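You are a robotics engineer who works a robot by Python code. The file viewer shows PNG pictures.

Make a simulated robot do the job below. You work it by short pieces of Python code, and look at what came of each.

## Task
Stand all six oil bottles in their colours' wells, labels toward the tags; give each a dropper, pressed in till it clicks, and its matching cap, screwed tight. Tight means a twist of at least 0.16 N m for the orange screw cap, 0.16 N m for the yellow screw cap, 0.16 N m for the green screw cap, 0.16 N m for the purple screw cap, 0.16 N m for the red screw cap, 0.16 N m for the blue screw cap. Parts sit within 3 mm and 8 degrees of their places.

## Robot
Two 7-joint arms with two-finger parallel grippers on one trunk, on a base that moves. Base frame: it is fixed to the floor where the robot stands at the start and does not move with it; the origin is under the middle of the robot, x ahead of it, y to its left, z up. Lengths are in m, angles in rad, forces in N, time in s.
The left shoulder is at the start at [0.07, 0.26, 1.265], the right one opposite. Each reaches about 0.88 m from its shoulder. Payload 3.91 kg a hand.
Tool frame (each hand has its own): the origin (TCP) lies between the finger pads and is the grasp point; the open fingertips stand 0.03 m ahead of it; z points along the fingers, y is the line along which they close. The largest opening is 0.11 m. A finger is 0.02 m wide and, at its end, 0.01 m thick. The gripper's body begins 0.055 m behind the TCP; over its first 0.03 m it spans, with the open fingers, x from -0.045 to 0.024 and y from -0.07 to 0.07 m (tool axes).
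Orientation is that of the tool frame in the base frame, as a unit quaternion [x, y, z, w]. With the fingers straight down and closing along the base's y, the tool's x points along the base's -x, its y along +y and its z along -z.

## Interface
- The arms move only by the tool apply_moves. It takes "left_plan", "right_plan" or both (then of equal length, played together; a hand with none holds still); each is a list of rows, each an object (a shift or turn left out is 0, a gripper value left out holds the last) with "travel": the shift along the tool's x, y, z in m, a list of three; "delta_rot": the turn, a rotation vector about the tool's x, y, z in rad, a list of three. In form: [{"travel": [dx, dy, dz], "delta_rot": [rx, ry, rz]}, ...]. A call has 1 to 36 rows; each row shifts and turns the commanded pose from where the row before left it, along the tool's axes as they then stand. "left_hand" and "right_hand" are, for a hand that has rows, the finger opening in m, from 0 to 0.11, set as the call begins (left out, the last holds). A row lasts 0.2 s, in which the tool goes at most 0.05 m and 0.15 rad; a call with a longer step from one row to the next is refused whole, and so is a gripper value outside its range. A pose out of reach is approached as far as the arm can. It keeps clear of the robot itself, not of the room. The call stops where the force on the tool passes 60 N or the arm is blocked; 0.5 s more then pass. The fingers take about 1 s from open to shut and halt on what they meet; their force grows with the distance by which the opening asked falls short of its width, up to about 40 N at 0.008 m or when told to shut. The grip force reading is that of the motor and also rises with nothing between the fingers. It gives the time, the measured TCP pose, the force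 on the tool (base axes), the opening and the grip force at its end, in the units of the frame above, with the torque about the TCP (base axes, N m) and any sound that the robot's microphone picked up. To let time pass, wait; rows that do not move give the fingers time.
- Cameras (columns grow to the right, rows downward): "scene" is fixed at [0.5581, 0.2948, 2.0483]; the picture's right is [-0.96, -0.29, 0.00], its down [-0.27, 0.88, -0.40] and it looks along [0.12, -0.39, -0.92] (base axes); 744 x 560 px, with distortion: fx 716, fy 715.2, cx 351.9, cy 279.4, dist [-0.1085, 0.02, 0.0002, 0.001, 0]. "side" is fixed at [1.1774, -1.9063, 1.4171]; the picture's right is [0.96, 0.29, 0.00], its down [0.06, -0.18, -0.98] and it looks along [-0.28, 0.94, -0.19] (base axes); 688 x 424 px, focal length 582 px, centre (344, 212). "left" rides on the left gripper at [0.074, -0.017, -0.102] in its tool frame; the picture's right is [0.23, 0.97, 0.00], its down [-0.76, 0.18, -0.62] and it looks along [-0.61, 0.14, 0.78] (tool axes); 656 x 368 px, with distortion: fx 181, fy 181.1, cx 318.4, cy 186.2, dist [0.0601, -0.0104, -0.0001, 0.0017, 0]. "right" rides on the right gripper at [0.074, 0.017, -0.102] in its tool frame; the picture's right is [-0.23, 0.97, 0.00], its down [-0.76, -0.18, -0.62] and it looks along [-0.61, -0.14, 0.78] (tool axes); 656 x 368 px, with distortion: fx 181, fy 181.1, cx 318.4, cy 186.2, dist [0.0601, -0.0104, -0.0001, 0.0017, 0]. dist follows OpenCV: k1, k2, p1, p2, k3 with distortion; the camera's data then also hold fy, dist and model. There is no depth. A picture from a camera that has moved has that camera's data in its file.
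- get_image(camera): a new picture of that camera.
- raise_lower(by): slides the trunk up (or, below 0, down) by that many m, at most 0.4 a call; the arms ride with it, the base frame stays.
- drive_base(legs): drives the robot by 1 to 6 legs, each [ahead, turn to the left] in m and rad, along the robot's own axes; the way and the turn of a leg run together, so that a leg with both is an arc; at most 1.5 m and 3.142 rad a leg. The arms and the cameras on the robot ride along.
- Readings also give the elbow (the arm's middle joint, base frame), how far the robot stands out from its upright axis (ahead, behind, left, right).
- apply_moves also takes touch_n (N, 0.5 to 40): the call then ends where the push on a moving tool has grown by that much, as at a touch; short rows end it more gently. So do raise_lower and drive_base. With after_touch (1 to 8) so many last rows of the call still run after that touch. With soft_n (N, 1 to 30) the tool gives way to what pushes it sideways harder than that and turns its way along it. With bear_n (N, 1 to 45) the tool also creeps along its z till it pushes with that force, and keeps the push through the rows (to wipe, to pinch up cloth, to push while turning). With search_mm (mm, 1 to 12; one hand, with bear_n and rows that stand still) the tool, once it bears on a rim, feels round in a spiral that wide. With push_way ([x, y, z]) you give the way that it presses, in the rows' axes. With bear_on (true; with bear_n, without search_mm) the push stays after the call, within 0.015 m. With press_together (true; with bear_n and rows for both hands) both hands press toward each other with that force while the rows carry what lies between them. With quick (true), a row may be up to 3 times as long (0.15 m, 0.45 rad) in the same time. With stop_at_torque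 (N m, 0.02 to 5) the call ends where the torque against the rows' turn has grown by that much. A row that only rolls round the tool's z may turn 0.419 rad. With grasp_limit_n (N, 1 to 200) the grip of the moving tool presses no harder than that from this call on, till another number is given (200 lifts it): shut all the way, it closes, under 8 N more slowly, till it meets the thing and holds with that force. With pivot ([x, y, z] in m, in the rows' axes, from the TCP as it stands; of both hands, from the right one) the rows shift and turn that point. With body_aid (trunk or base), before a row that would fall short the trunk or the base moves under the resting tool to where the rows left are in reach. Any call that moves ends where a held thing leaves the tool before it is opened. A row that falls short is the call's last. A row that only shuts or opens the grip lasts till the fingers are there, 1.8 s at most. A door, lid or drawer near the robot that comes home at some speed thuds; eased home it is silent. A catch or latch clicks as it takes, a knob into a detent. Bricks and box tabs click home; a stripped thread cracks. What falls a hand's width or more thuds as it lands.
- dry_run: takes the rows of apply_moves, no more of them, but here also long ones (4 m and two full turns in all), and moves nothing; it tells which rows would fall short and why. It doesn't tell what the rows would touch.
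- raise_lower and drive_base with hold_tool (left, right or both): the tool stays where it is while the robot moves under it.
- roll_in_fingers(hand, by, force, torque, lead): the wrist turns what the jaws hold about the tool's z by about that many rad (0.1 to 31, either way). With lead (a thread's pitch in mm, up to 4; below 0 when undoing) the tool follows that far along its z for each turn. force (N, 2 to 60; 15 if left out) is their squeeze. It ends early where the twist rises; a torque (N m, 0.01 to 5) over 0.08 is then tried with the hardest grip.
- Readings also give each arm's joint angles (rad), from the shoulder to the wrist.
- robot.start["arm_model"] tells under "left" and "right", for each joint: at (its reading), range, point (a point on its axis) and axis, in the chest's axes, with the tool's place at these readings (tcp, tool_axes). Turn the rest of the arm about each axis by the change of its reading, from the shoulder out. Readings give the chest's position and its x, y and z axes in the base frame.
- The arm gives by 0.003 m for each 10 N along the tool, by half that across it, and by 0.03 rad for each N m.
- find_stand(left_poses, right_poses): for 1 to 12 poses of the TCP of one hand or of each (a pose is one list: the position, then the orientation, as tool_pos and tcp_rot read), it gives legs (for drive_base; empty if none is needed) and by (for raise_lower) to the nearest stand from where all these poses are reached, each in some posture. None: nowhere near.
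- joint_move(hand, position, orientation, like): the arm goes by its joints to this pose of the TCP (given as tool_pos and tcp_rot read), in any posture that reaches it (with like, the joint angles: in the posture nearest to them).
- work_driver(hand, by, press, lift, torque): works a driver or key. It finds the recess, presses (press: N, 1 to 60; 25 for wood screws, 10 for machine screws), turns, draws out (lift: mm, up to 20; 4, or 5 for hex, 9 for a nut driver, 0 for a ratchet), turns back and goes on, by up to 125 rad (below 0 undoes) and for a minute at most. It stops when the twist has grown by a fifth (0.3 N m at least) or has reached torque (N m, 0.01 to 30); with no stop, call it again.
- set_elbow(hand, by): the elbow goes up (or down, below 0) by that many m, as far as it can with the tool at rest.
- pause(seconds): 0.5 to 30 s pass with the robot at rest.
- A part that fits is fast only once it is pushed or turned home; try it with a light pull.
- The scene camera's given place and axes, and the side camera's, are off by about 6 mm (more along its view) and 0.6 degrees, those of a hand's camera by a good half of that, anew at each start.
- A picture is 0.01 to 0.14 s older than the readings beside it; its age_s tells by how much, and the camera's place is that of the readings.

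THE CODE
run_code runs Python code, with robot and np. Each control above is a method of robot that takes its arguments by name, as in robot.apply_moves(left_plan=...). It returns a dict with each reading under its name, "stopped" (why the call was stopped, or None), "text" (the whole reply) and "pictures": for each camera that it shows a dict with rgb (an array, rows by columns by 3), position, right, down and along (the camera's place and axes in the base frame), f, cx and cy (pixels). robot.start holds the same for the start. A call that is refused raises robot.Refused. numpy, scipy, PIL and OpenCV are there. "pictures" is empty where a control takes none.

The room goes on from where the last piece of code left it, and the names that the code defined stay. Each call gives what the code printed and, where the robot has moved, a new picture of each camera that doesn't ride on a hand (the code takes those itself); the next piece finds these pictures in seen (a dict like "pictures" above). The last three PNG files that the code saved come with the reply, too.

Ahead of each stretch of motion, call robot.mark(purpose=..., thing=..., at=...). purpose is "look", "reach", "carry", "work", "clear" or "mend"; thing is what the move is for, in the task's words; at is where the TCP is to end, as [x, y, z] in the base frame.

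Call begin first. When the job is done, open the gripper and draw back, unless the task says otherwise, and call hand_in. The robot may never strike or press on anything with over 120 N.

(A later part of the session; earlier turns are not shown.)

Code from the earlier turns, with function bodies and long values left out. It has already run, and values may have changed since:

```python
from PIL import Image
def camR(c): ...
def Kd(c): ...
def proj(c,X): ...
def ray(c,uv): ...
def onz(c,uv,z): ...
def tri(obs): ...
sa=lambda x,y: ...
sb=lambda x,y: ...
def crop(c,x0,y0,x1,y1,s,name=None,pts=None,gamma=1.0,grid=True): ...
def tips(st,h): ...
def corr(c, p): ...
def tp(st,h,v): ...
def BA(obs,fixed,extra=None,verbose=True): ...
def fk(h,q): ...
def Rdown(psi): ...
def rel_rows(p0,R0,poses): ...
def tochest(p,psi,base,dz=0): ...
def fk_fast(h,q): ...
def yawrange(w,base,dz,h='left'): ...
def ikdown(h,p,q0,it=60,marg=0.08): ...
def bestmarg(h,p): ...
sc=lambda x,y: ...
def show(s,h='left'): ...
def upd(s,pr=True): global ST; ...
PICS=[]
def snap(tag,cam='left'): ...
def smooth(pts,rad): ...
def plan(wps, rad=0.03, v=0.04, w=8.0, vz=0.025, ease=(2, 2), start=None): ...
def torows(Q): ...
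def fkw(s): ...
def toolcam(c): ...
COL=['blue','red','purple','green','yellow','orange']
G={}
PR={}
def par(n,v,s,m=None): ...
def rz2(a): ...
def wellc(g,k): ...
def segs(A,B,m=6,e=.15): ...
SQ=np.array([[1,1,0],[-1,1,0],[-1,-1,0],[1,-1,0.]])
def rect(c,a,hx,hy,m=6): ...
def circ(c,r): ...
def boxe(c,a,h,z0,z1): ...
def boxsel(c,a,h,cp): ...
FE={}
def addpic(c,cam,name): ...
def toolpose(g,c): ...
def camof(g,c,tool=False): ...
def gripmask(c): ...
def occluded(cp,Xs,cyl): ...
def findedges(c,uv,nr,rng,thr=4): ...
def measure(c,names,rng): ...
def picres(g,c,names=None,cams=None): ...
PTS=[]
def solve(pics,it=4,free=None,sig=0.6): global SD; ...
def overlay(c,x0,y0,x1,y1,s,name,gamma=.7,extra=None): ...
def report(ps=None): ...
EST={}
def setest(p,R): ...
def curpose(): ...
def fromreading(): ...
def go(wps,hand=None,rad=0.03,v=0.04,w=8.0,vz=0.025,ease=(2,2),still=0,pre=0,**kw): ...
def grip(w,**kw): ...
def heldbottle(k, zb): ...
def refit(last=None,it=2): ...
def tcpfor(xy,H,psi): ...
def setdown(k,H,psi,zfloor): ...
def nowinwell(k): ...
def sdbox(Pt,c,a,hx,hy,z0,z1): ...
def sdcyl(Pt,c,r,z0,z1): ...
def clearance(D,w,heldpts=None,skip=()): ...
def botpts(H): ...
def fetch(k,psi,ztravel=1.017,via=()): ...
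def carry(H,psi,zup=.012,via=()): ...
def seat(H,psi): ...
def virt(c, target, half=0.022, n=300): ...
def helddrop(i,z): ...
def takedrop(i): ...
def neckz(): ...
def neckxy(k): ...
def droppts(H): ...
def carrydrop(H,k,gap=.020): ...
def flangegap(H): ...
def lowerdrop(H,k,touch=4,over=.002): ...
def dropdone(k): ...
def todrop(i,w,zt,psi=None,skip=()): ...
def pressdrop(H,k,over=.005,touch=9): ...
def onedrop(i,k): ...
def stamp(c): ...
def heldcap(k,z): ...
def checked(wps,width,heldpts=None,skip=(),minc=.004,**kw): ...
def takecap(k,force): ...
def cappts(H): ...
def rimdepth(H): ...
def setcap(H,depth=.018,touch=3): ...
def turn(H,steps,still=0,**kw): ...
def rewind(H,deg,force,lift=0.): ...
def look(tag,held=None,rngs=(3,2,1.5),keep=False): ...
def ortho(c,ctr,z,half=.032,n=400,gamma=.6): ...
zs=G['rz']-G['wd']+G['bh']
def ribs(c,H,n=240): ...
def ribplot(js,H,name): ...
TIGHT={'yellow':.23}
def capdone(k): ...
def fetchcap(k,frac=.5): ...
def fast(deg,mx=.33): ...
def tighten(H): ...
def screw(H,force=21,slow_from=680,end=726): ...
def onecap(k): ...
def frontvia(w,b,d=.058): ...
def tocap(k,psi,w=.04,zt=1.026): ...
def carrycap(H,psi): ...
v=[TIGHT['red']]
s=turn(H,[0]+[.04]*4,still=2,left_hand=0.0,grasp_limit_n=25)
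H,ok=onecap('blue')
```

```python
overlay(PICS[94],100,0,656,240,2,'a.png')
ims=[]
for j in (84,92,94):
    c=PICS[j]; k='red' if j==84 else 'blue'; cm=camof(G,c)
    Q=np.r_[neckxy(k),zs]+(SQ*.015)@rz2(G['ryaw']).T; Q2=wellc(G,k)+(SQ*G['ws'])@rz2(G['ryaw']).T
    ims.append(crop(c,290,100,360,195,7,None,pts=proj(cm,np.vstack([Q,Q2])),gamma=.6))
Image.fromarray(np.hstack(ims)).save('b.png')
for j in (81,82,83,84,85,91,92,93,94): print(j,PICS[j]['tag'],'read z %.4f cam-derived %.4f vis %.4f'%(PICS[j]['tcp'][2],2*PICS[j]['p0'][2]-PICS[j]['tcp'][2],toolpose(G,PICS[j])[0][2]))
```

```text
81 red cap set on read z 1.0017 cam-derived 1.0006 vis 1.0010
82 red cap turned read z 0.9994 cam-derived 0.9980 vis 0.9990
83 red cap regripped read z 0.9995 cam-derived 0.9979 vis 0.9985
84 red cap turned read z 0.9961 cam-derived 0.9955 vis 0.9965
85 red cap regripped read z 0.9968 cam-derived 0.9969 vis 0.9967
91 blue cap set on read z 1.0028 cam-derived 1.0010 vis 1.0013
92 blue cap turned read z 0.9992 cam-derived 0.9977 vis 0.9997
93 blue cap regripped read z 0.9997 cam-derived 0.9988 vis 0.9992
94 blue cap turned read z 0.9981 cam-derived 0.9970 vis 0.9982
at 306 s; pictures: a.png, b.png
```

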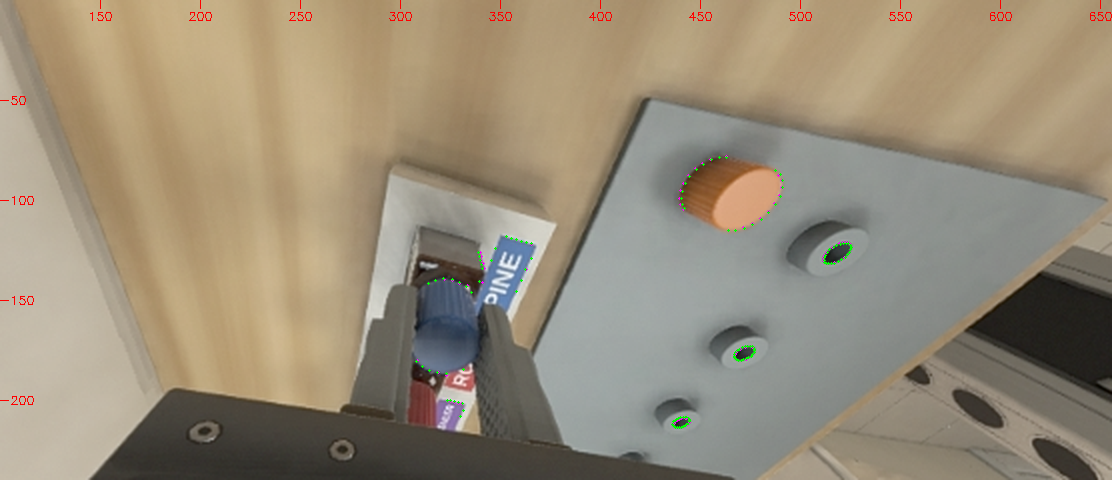

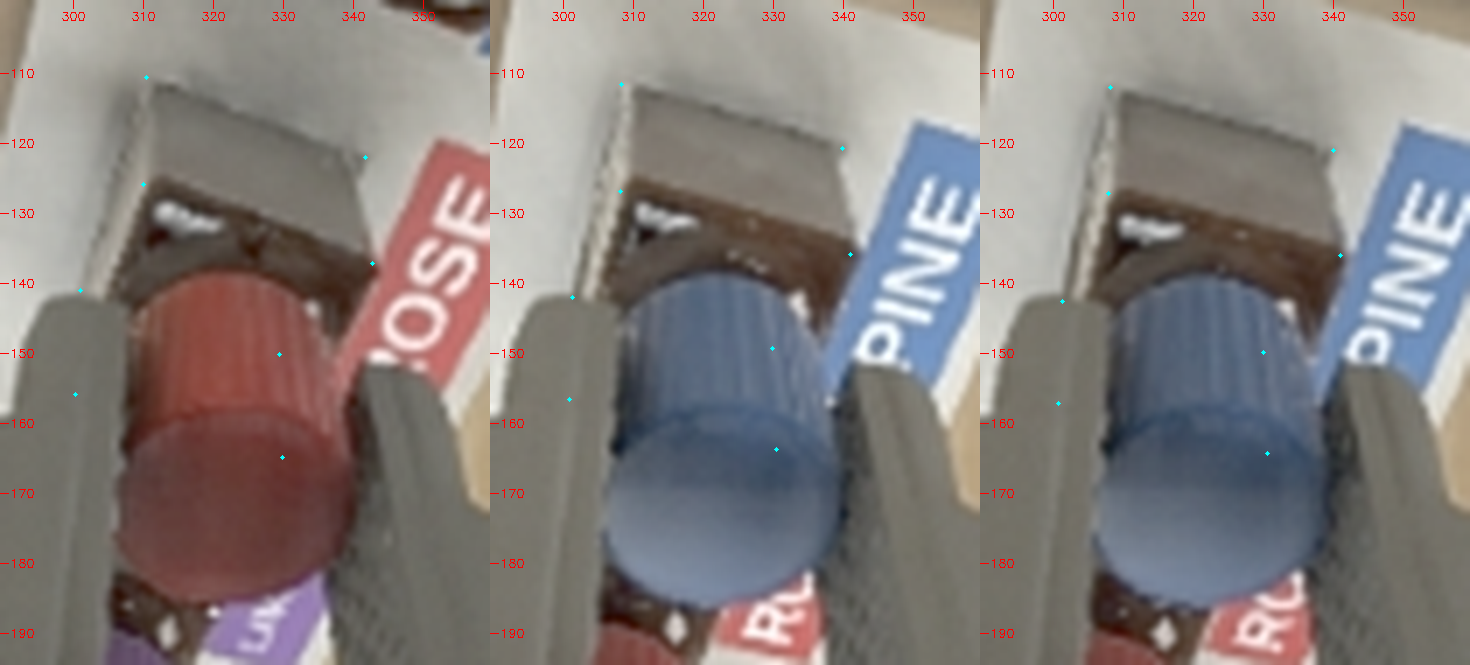

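```python
def rewind(H,deg,force,lift=0.):
    n=int(np.ceil((np.radians(deg)-.14)/.41)); st_=(np.radians(deg)-.14)/n
    d=np.r_[wellc(G,H['k'])[:2]-EST['p'][:2],0]; d=np.clip(EST['R'].inv().apply(d),-.002,.002)*.7
    rows=[{},{'travel':[d[0],d[1],-lift],'delta_rot':[0,0,-.14]}]+[{'delta_rot':[0,0,-st_]}]*n
    zr=EST['p'][2]-G[H['par'][2]]
    s=upd(robot.apply_moves(left_plan=rows,left_hand=.034)); fromreading(); assert not s['stopped']
    s=grip(0.0,grasp_limit_n=force); fromreading()
    k=H['k']; c=look(k+' cap regripped'); k2=k+'_%d'%len(PICS); H2=heldcap(k2,EST['p'][2]-zr); H2['k']=k
    c['feat']+=H2['feat']
    for rng in(2.5,1.5): measure(c,H2['feat'],rng); solve([c],2,free=set(H2['par']),sig=.5)
    print('   held',{n_:round(G[n_]*1000,2) for n_ in H2['par']},'q',s['left_joint angles'])
    return H2
def laststroke(H,tot,slow_from=680,end=726):
    k=H['k']; a0=curpose()[2]; r=np.radians(slow_from-tot); n=int(np.ceil((r-.3)/.3)); r2=np.radians(end-slow_from)
    sl=np.array([.11,.10,.09,.08,.07,.07,.06,.06,.05,.05,.05]); sl*=r2/sl.sum()
    s=turn(H,[.15]+[(r-.3)/n]*n+[.15]+list(sl),still=2,bear_n=4,stop_at_torque=.45); tot+=a0-curpose()[2]
    look(k+' cap tight',H); print('   total %.0f rim %.1f'%(tot,rimdepth(H)*1000))
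    TIGHT[k]=s['left_torque'][2]; return s
# the last held-cap fit of the blue cap
H=dict(feat=['Tcapblue_94'],par=['kxblue_94','kyblue_94','kzblue_94'],k='blue',
       hull=lambda g:np.vstack([circ([g['kxblue_94'],g['kyblue_94'],g['kzblue_94']-z],.013)[0] for z in(0,.03)]))
H=rewind(H,275,23,lift=.0)
s=laststroke(H,556); print(TIGHT)
Image.fromarray(np.hstack([ortho(PICS[j],wellc(G,'blue'),zs) for j in(-2,-1)])).save('cap_end.png')
```

```text
t 309.1 pos [ 0.9201 -0.1851  0.9974] psi 14.5 tilt [-0.13  0.1 ] F [0.6, -0.2, -0.1] T [-0.01, 0.03, 0.01] w 0.0344 f 0.0 stop None
   > left joints allow a turn about the tool's z of: [5.934, -0.698]
t 310.1 pos [ 0.9195 -0.1858  0.997 ] psi 14.6 tilt [-0.26  0.2 ] F [0.4, 0.3, -0.1] T [-0.02, 0.03, 0.01] w 0.0254 f 24.0 stop None
   > left joints allow a turn about the tool's z of: [5.934, -0.698]
pic 95 blue cap regripped cam in tool [  72.4402  -17.6714 -100.9301] [-0.6069  0.1415  0.782 ]
   vis [ 0.9202 -0.1853  0.9963] vis-dead [ 0.7  0.5 -0.7] vis-read [-0.2  0.7 -0.2] tilt [-0.3  0.2] n 203 med 0.14
   held {'kxblue_96': np.float64(0.71), 'kyblue_96': np.float64(-0.1), 'kzblue_96': np.float64(35.41)} q [1.342, 0.747, -1.618, 0.887, -1.314, -0.003, 2.466]
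t 316.4 pos [ 0.9197 -0.1863  0.9963] psi 204.8 tilt [0.31 0.19] F [4.4, 1.0, 4.1] T [0.01, -0.04, 0.36] w 0.0254 f 23.3 stop None
   > left joints allow a turn about the tool's z of: [2.967, -3.665]
   turned 169.6 deg q [1.55, 0.724, -2.178, 1.047, -1.009, 0.276, -0.23] rim 10.7
pic 96 blue cap tight cam in tool [  73.7566  -17.1468 -100.1269] [-0.6076  0.1409  0.7817]
   vis [ 0.9197 -0.1863  0.9952] vis-dead [ 0.  -0.  -1.1] vis-read [ 0.2 -0.1 -0.1] tilt [0.33 0.17] n 116 med 0.14
   held {'kxblue_96': np.float64(1.18), 'kyblue_96': np.float64(-0.16), 'kzblue_96': np.float64(35.39)}
   total 726 rim 11.7
{'yellow': 0.23, 'purple': 0.27, 'green': 0.32, 'red': 0.28, 'blue': 0.36}
at 316 s; pictures: scene, side, cap_end.png
```

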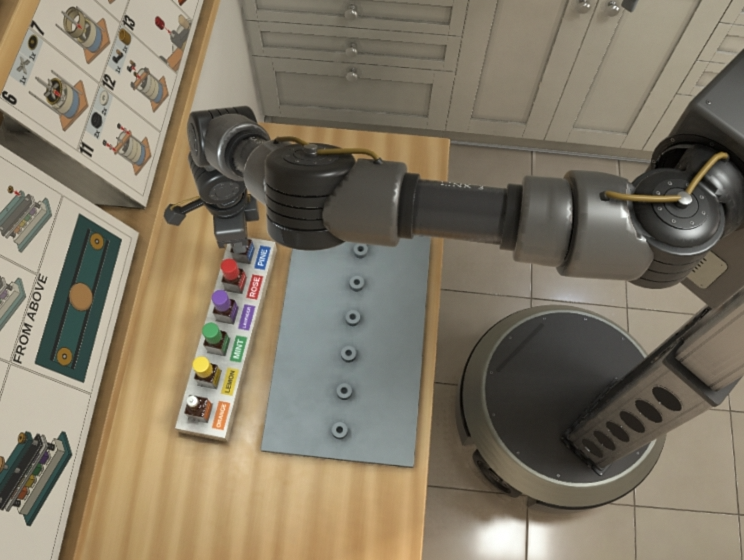

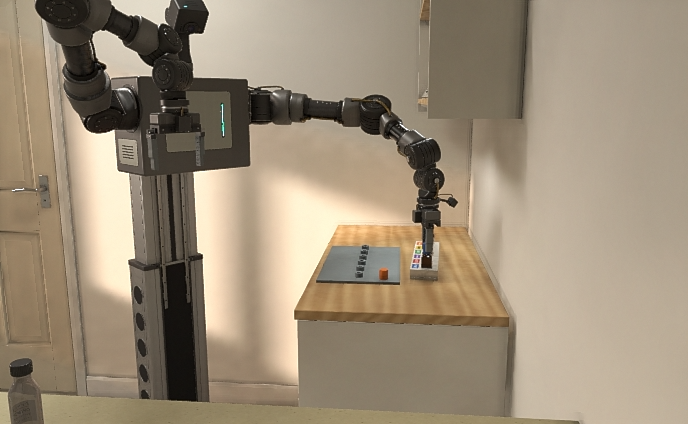

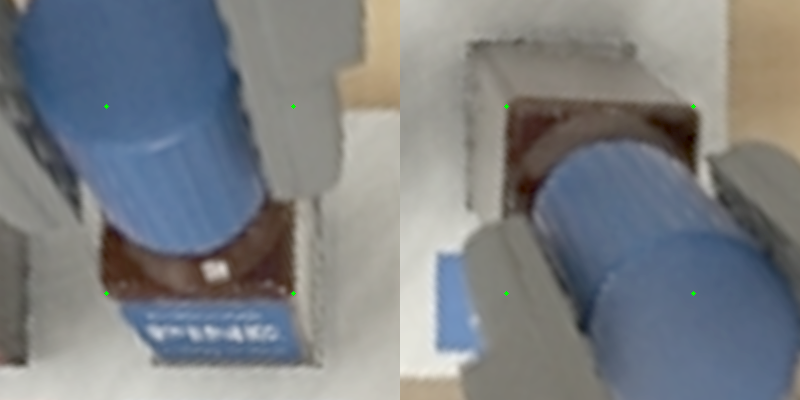

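```python
capdone('blue')
H=fetchcap('orange',frac=.35); assert .0065<rimdepth(H)<.0095
w=wellc(G,'orange'); robot.mark(purpose='work',thing='orange screw cap',at=[w[0],w[1],.995])
tot=0; r0=rimdepth(H)
for deg in (280,275):
    a0=curpose()[2]; s=turn(H,fast(deg),bear_n=4,stop_at_torque=.1); tot+=a0-curpose()[2]
    look('orange cap turned',H); print('   total %.0f rim %.1f'%(tot,rimdepth(H)*1000))
    assert not s['stopped'] and rimdepth(H)-r0>tot/360*.003*.4
    H=rewind(H,275,22,lift=.0012)
s=laststroke(H,tot); print(TIGHT)
Image.fromarray(np.hstack([ortho(PICS[j],w,zs) for j in(-2,-1)])).save('cap_end.png')
```

```text
clear [('wblue', np.float64(6.7)), ('wred', np.float64(6.8)), ('caporange', np.float64(8.8)), ('drop0', np.float64(41.4))]
t 319.4 pos [ 0.8009 -0.2627  0.9511] psi 276.8 tilt [-0.26  0.23] F [-1.1, 0.6, -0.6] T [-0.03, -0.02, 0.0] w 0.0406 f 0.1 stop None
   > left joints allow a turn about the tool's z of: [4.538, -1.745]
   rows 12 err mm [-1.9  3.4 -2.3] elbow [0.723, -0.0713, 1.3235] q [1.353, 0.754, -1.857, 1.484, -1.129, -0.119, 1.346] chest z 1.3947
pic 97 over orange cap cam in tool [  70.8845  -15.8627 -101.2207] [-0.6058  0.1419  0.7828]
   vis [ 0.8006 -0.2648  0.9514] vis-dead [-2.2  1.3 -2. ] vis-read [-1.  -0.7  0.7] tilt [-0.29  0.3 ] n 93 med 0.19
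   corr [ 2.2 -1.3]
   clear [('caporange', np.float64(5.6)), ('drop0', np.float64(33.5)), ('rack', np.float64(41.5)), ('wblue', np.float64(56.7))]
t 320.3 pos [ 0.8028 -0.2659  0.9265] psi 277.0 tilt [-0.16 -0.01] F [0.0, 0.1, 0.2] T [0.06, 0.02, 0.01] w 0.0406 f 0.1 stop None
   > left joints allow a turn about the tool's z of: [4.538, -1.745]
   rows 3 err mm [-0.   0.2  1.1] elbow [0.7189, -0.0787, 1.3069] q [1.304, 0.733, -1.861, 1.421, -1.075, -0.124, 1.304] chest z 1.3946
t 321.5 pos [ 0.8027 -0.2663  0.9263] psi 277.0 tilt [-0.08 -0.09] F [-0.1, 0.4, -0.1] T [-0.01, 0.03, 0.02] w 0.0256 f 18.9 stop None
   > left joints allow a turn about the tool's z of: [4.538, -1.745]
pic 98 grip orange cap cam in tool [  73.0271  -16.795  -100.8718] [-0.6081  0.1402  0.7814]
   vis [ 0.8022 -0.2663  0.9258] vis-dead [-0.6 -0.2  0.4] vis-read [-0.5  0.6  0.1] tilt [-0.11 -0.11] n 48 med 0.16
   held {'kxorange': np.float64(0.04), 'kyorange': np.float64(0.09), 'kzorange': np.float64(37.89)}
   clear [('worange', np.float64(4.6)), ('wyellow', np.float64(15.9)), ('drop0', np.float64(38.6)), ('wgreen', np.float64(39.7))]
t 325.8 pos [0.8865 0.1016 1.0285] psi 51.8 tilt [0.1  0.05] F [0.5, 0.0, 0.4] T [0.0, 0.0, 0.0] w 0.0256 f 18.6 stop None
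   > left joints allow a turn about the tool's z of: [5.934, -0.349]
   rows 19 err mm [0.5 0.2 2. ] elbow [0.6587, 0.0842, 1.3544] q [1.358, 1.215, -1.688, 0.843, -1.281, 0.15, 2.628] chest z 1.3931
pic 99 orange cap over bottle cam in tool [  74.1058  -18.5141 -100.4174] [-0.6078  0.1427  0.7812]
   vis [0.8869 0.1014 1.0277] vis-dead [1.  0.  1.2] vis-read [-0.1  0.3 -0. ] tilt [0.05 0.11] n 85 med 0.09
   held {'kxorange': np.float64(0.11), 'kyorange': np.float64(0.17), 'kzorange': np.float64(37.88)}
   corr [-0.9  0. ]
t 327.7 pos [0.8853 0.1027 1.0021] psi 51.8 tilt [ 0.3  -0.36] F [0.4, -0.7, 1.6] T [-0.03, 0.01, 0.01] w 0.0256 f 18.9 stop stopped in row 7 (left hand): the force on the tool changed by as much as was asked; the commanded pose now lies on the row's line, as far along as the tool got
   > left joints allow a turn about the tool's z of: [5.934, -0.524]
   > stopped in row 7 (left hand): the force on the tool changed by as much as was asked; the commanded pose now lies on the row's line, as far along as the tool got
   rows 7 err mm [-0.8  1.3  5.7] elbow [0.6572, 0.0784, 1.3402] q [1.281, 1.19, -1.679, 0.803, -1.216, 0.185, 2.623] chest z 1.3931
pic 100 orange cap set on cam in tool [  74.6659  -18.2057 -100.23  ] [-0.6045  0.1424  0.7838]
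   vis [0.886  0.1021 1.0012] vis-dead [ 0.7 -0.6 -0.9] vis-read [0.5 0.2 0.1] tilt [ 0.16 -0.43] n 76 med 0.09
   held {'kxorange': np.float64(0.18), 'kyorange': np.float64(0.06), 'kzorange': np.float64(37.86)}
   rim below the mouth mm 8.2 off [-0.   0.5]
t 331.4 pos [0.8844 0.1026 0.9983] psi 131.7 tilt [ 0. -0.] F [0.0, 1.3, 2.4] T [0.19, 0.01, 0.02] w 0.0256 f 18.5 stop None
   > left joints allow a turn about the tool's z of: [1.047, -5.411]
   turned 280.0 deg q [1.698, 1.131, -2.585, 1.0, -0.78, 0.485, -1.869] rim 11.1
pic 101 orange cap turned cam in tool [  75.9862  -16.1511 -102.2   ] [-0.6072  0.1411  0.7818]
   vis [0.8854 0.1017 0.9984] vis-dead [ 1.  -0.9  0.1] vis-read [ 0.6  0.1 -0. ] tilt [0.06 0.03] n 153 med 0.09
   held {'kxorange': np.float64(0.14), 'kyorange': np.float64(0.11), 'kzorange': np.float64(37.88)}
   total 280 rim 11.1
t 334.9 pos [0.8868 0.1017 0.9989] psi 47.4 tilt [-0.06 -0.15] F [-0.5, 0.0, 0.1] T [0.0, 0.0, 0.0] w 0.0335 f 0.1 stop None
   > left joints allow a turn about the tool's z of: [5.934, -0.698]
t 335.9 pos [0.8869 0.1015 0.9991] psi 47.0 tilt [-0.01 -0.26] F [-0.3, -0.2, -0.3] T [0.01, 0.0, -0.02] w 0.0256 f 20.1 stop None
   > left joints allow a turn about the tool's z of: [5.934, -0.698]
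pic 102 orange cap regripped cam in tool [  73.5162  -16.5185 -100.9015] [-0.608   0.1395  0.7814]
   vis [0.8864 0.1021 0.9987] vis-dead [-0.5  0.6 -0.4] vis-read [-0.6  0.3  0.2] tilt [ 0.07 -0.29] n 68 med 0.11
   held {'kxorange_103': np.float64(-0.22), 'kyorange_103': np.float64(0.15), 'kzorange_103': np.float64(38.11)} q [1.121, 1.164, -1.316, 0.698, -1.333, 0.016, 2.402]
t 339.6 pos [0.8853 0.1032 0.9964] psi 131.7 tilt [ 0.1  -0.05] F [-0.1, 0.5, 3.9] T [0.1, 0.02, 0.0] w 0.0256 f 19.4 stop None
   > left joints allow a turn about the tool's z of: [1.047, -5.585]
   turned 275.2 deg q [1.531, 1.173, -2.218, 0.916, -0.984, 0.382, -2.047] rim 13.3
pic 103 orange cap turned cam in tool [  75.5606  -15.9235 -101.0493] [-0.6056  0.1408  0.7833]
   vis [0.8857 0.1023 0.9958] vis-dead [ 0.4 -0.9 -0.6] vis-read [ 0.1  0.1 -0. ] tilt [ 0.19 -0.11] n 146 med 0.09
   held {'kxorange_103': np.float64(-0.29), 'kyorange_103': np.float64(0.14), 'kzorange_103': np.float64(38.12)}
   total 555 rim 13.9
t 343.2 pos [0.8868 0.1025 0.9956] psi 47.2 tilt [-0.06 -0.15] F [0.8, 0.4, -0.1] T [0.0, 0.01, 0.03] w 0.0334 f 0.1 stop None
   > left joints allow a turn about the tool's z of: [5.934, -0.698]
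t 344.1 pos [0.8859 0.102  0.9947] psi 47.2 tilt [-0.11 -0.05] F [-0.1, 0.7, -0.4] T [0.01, 0.03, -0.01] w 0.0253 f 19.1 stop None
   > left joints allow a turn about the tool's z of: [5.934, -0.698]
pic 104 orange cap regripped cam in tool [  73.0179  -17.1009 -101.78  ] [-0.6058  0.1432  0.7826]
   vis [0.886  0.102  0.9948] vis-dead [0.1 0.  0.1] vis-read [-0.2 -0.3  0.3] tilt [-0.17 -0.08] n 70 med 0.15
   held {'kxorange_105': np.float64(-0.34), 'kyorange_105': np.float64(0.12), 'kzorange_105': np.float64(37.06)} q [1.047, 1.145, -1.124, 0.648, -1.384, -0.094, 2.34]
t 350.0 pos [0.886  0.1019 0.9947] psi 236.8 tilt [-0.25 -0.26] F [-3.3, -1.2, 3.0] T [-0.01, 0.05, 0.31] w 0.0253 f 18.8 stop None
   > left joints allow a turn about the tool's z of: [2.967, -3.84]
   turned 170.3 deg q [1.267, 1.171, -1.676, 0.766, -1.216, 0.194, -0.447] rim 13.9
pic 105 orange cap tight cam in tool [  73.1684  -17.8998 -101.238 ] [-0.6061  0.1419  0.7826]
   vis [0.8858 0.1021 0.994 ] vis-dead [-0.2  0.2 -0.7] vis-read [ 0.4  0.3 -0.3] tilt [-0.14 -0.23] n 29 med 0.19
   held {'kxorange_105': np.float64(-0.43), 'kyorange_105': np.float64(0.11), 'kzorange_105': np.float64(37.05)}
   total 726 rim 14.6
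{'yellow': 0.23, 'purple': 0.27, 'green': 0.32, 'red': 0.28, 'blue': 0.36, 'orange': 0.31}
at 350 s; pictures: scene, side, cap_set.png, cap_end.png
```

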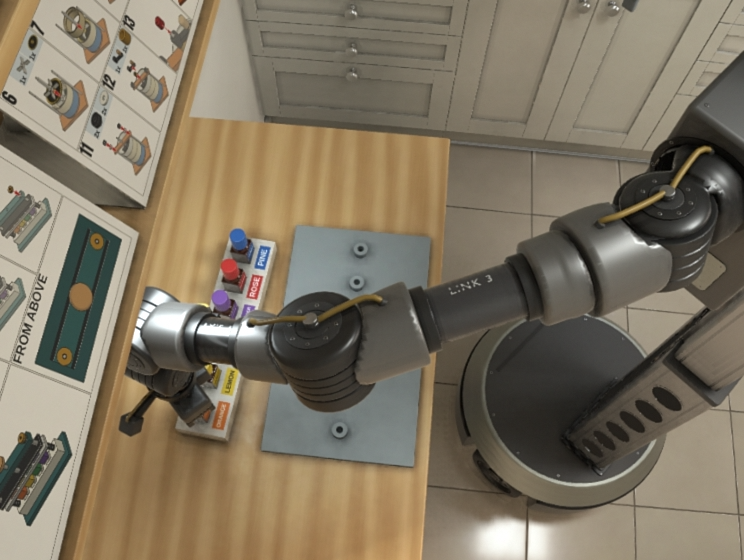

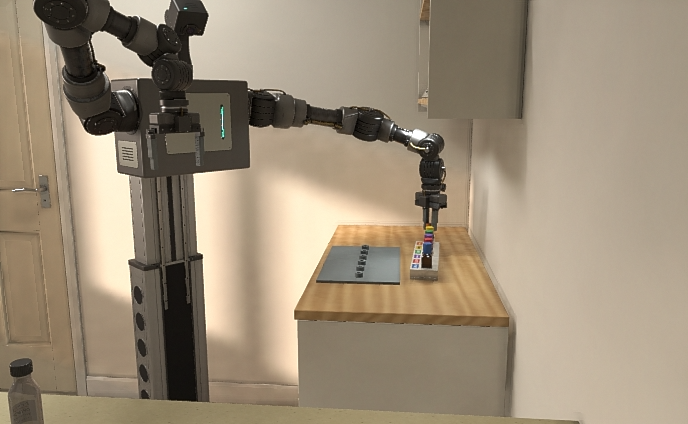

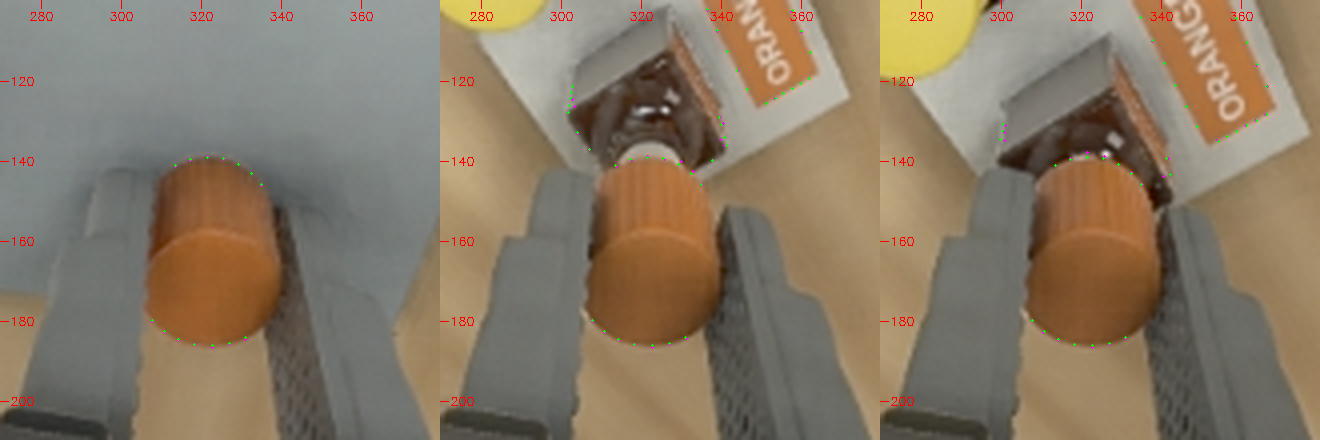

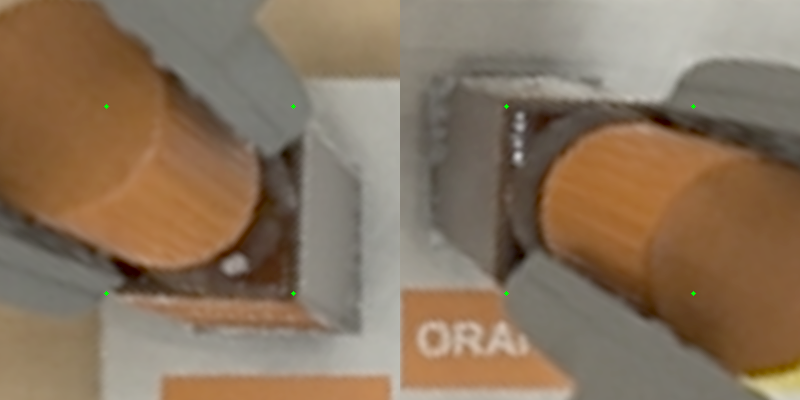

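```python
capdone('orange')
p,R,a=curpose(); m=frontvia(p[:2],np.array([.70,.02]))
robot.mark(purpose='clear',thing='orange screw cap',at=[.70,.02,1.04])
s=checked([[p[0],p[1],1.027,a],[m[0],m[1],1.027,a+10],[.70,.02,1.04,280]],.04,rad=[.01,.03],hand=.044,pre=1,ease=(1,2))
for k in COL:
    par('ct'+k,.015,.003)
    FE['wcap'+k]=(lambda g,k=k:circ([g['wx'+k],g['wy'+k],g['rz']-g['wd']+g['nh']+g['ct'+k]],g['cr']),['wx'+k,'wy'+k,'rz','wd','nh','ct'+k,'cr'],None)
    PR['wx'+k]=(wellc(G,k)[0],.002);PR['wy'+k]=(wellc(G,k)[1],.002)
c=look('final')
S9=dict(robot.get_image(camera='scene')['pictures']['scene']); D9=robot.get_image(camera='side')['pictures']['side']
overlay(c,380,0,656,300,4,'a.png'); crop(S9,165,215,300,450,5,'b.png'); crop(D9,400,215,450,290,12,'c.png',gamma=.7);
```

```text
clear [('worange', np.float64(6.3)), ('wyellow', np.float64(16.2)), ('rack', np.float64(50.8)), ('wgreen', np.float64(69.6))]
t 352.7 pos [0.6988 0.0234 1.0386] psi 279.3 tilt [0.32 0.03] F [0.5, 0.7, 0.0] T [0.0, 0.01, -0.04] w 0.0444 f 0.1 stop None
   > left joints allow a turn about the tool's z of: [4.014, -1.92]
   rows 10 err mm [-1.2  3.4 -1.4] elbow [0.5473, 0.1845, 1.3865] q [1.164, 1.621, -1.524, 2.016, -1.232, -0.141, 1.033] chest z 1.3882
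pic 106 final cam in tool [  73.6428  -18.6327 -101.5406] [-0.6046  0.1429  0.7836]
   vis [0.6989 0.0234 1.0384] vis-dead [-1.1  3.4 -1.6] vis-read [0.9 0.2 0.1] tilt [0.35 0.17] n 168 med 0.17
at 353 s; pictures: scene, side, a.png, b.png, c.png
```

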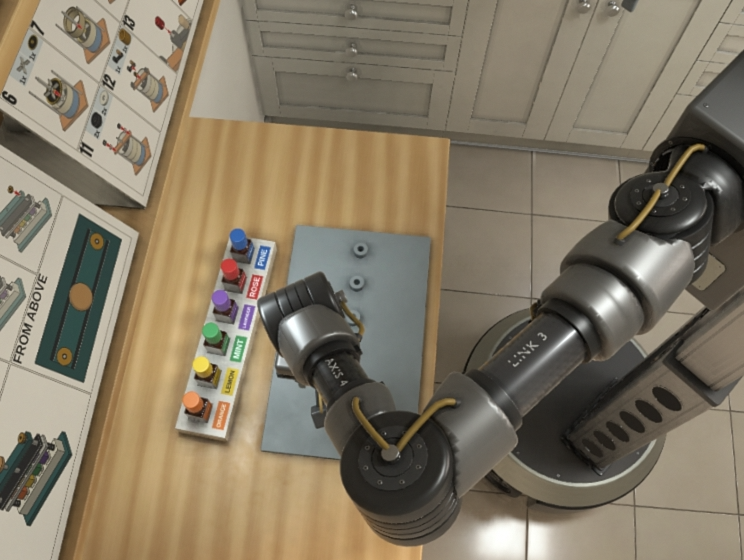

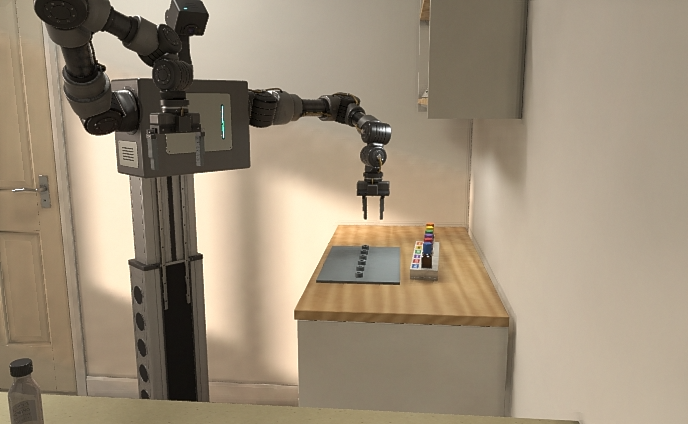

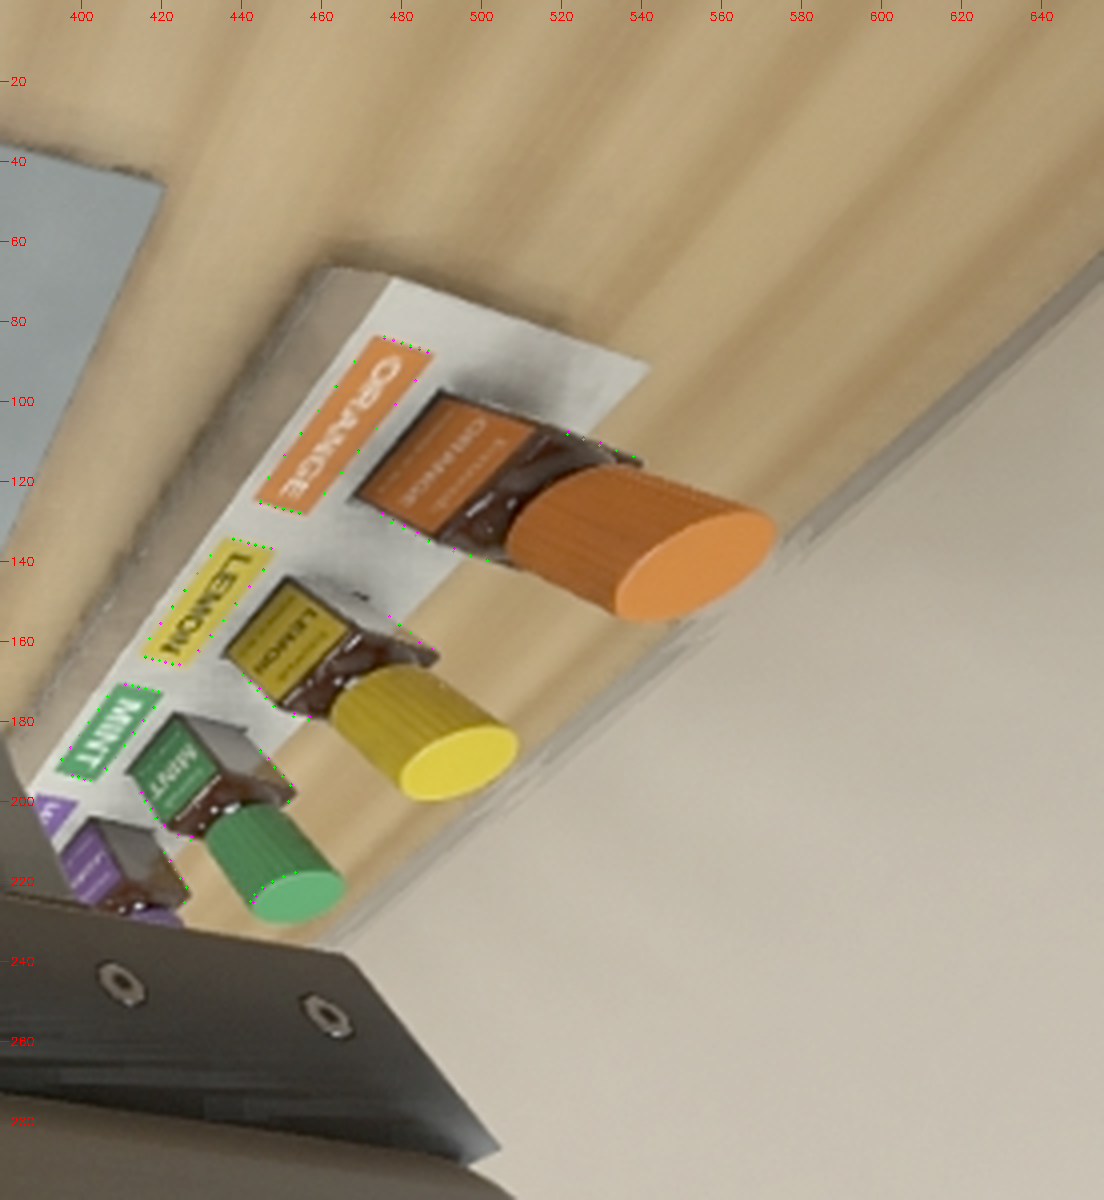

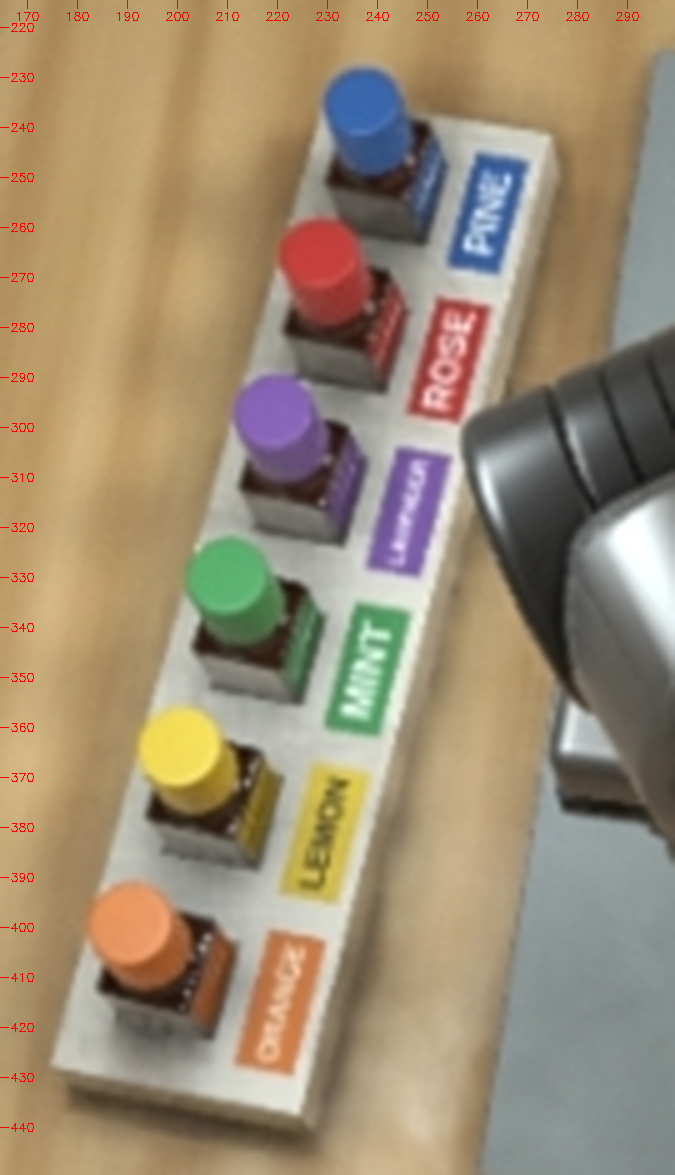

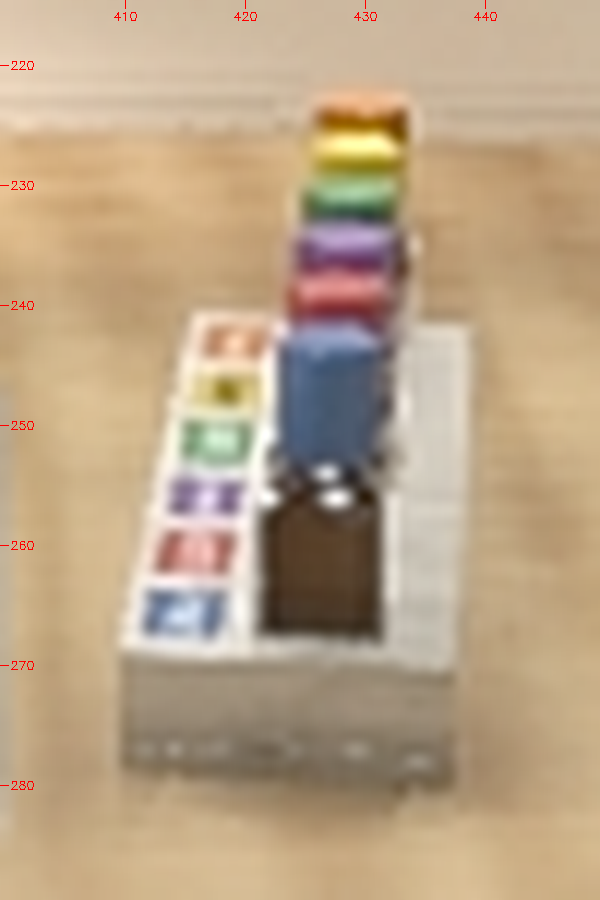

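```python
addpic(S9,'scene','S9'); stamp(S9); m=np.zeros((560,744),np.uint8); m[270:,256:]=1; S9['mask']=m
D9=dict(D9); addpic(D9,'side','D9'); stamp(D9)
use=[S9,PICS[106],PICS[97],PICS[98],PICS[99],PICS[101],PICS[102]]
for k in COL: PR['wa'+k]=(G['ryaw'],.06)
own={p+k for k in COL for p in('wx','wy','wa','ct')}; PTS_=PTS; PTS=[]
for rng in(2.5,1.5,1.2):
    for c in use:
        c['obs']={}; cyl=c['cyl']
        ks=[k for k in COL if c in use[:2] or k!='orange'] if False else [k for k in COL if (c is S9 or c is PICS[106] or k!='orange')]
        measure(c,['wbot'+k for k in ks],rng)
        c['cyl']={}; measure(c,['wcap'+k for k in ks],rng); c['cyl']=cyl
    solve(use,3,free=own,sig=.5)
for k in COL: print(k,'off mm',((neckxy(k)-wellc(G,k)[:2])*1000).round(1),'yaw %.1f'%np.degrees(G['wa'+k]-G['ryaw']),'cap top above mouth %.1f +- %.1f'%(G['ct'+k]*1000,SD['ct'+k]*1000))
measure(S9,['tag'+k for k in COL],2); print('tags in scene vs start, px',{n_:round(float(np.median(np.abs(r_))),2) for n_,r_ in picres(G,S9).items() if n_.startswith('tag')})
cm=camof(G,D9); crop(D9,410,215,445,272,16,'a.png',pts=proj(cm,np.vstack([circ(np.r_[neckxy(k),neckz()+.015],.013)[0][::2] for k in COL])),gamma=.7)
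overlay(S9,175,220,275,435,5,'b.png'); overlay(PICS[97],380,0,656,300,3,'c.png');
```

```text
blue off mm [-0.3  0.2] yaw -0.3 cap top above mouth 14.9 +- 1.1
red off mm [-0.3 -0.1] yaw -0.4 cap top above mouth 14.7 +- 2.1
purple off mm [ 0.1 -0.2] yaw -0.1 cap top above mouth 14.6 +- 2.0
green off mm [ 0.  -0.2] yaw -1.4 cap top above mouth 15.4 +- 0.2
yellow off mm [ 0.1 -0.2] yaw -1.5 cap top above mouth 15.5 +- 0.2
orange off mm [ 0.2 -0.2] yaw -1.8 cap top above mouth 15.3 +- 0.4
tags in scene vs start, px {'tagblue': 0.08, 'tagred': 0.16, 'tagpurple': 0.09, 'taggreen': 0.08, 'tagyellow': 0.16, 'tagorange': 0.12}
at 353 s; pictures: a.png, b.png, c.png
```

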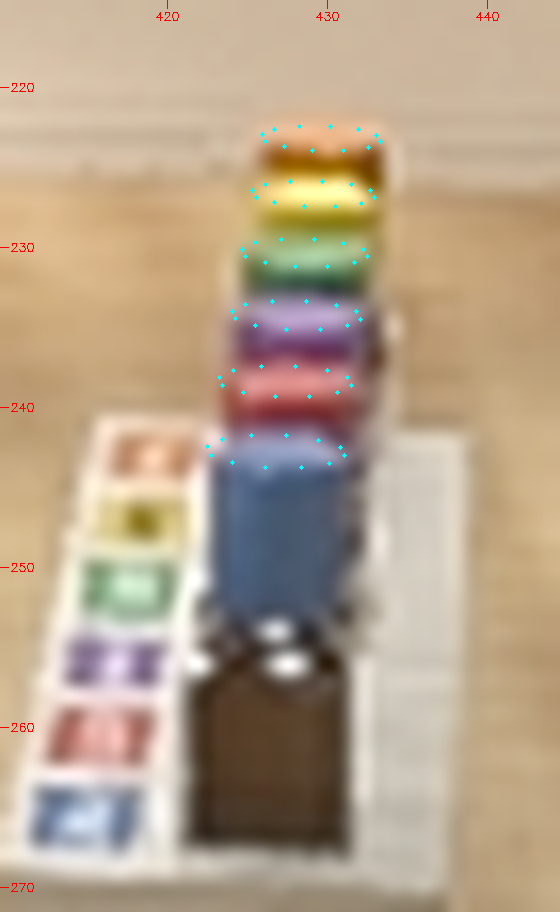

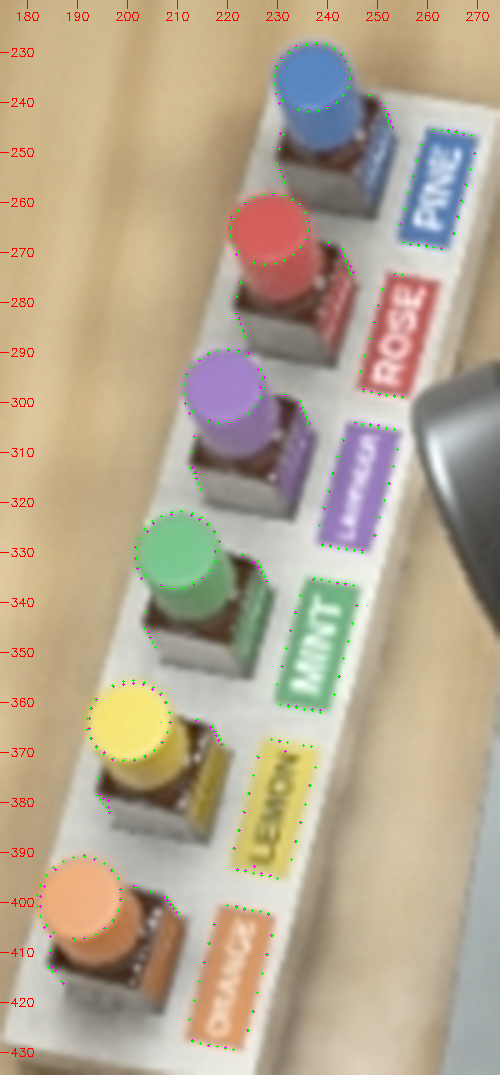

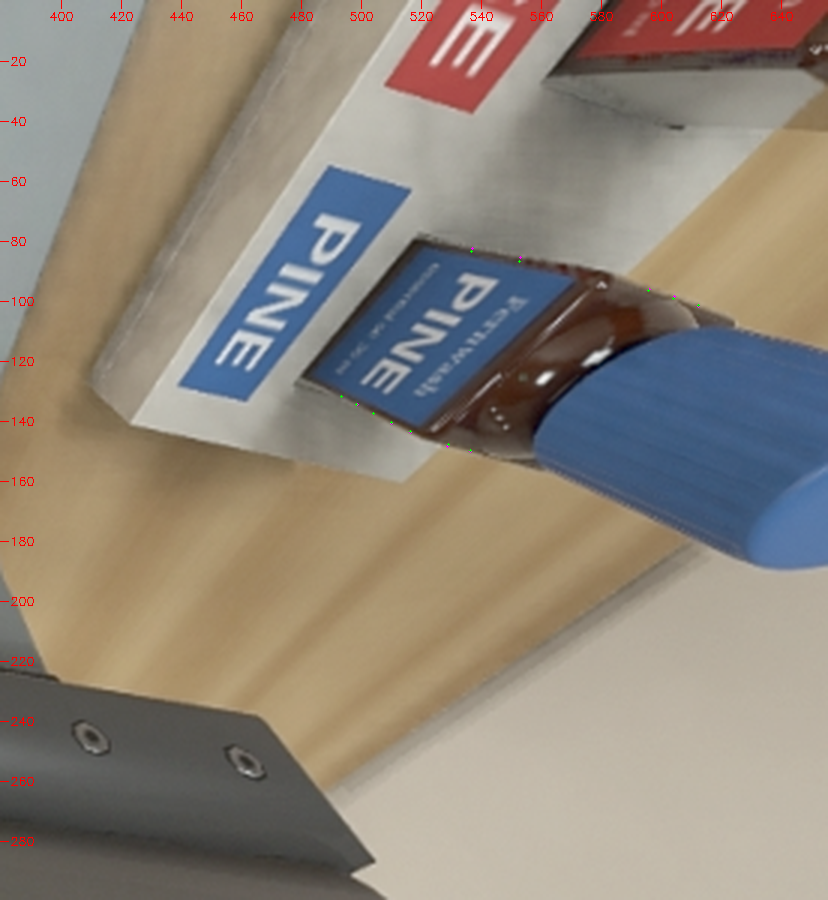

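Request:
hand_in()

```text
Handed in.
```

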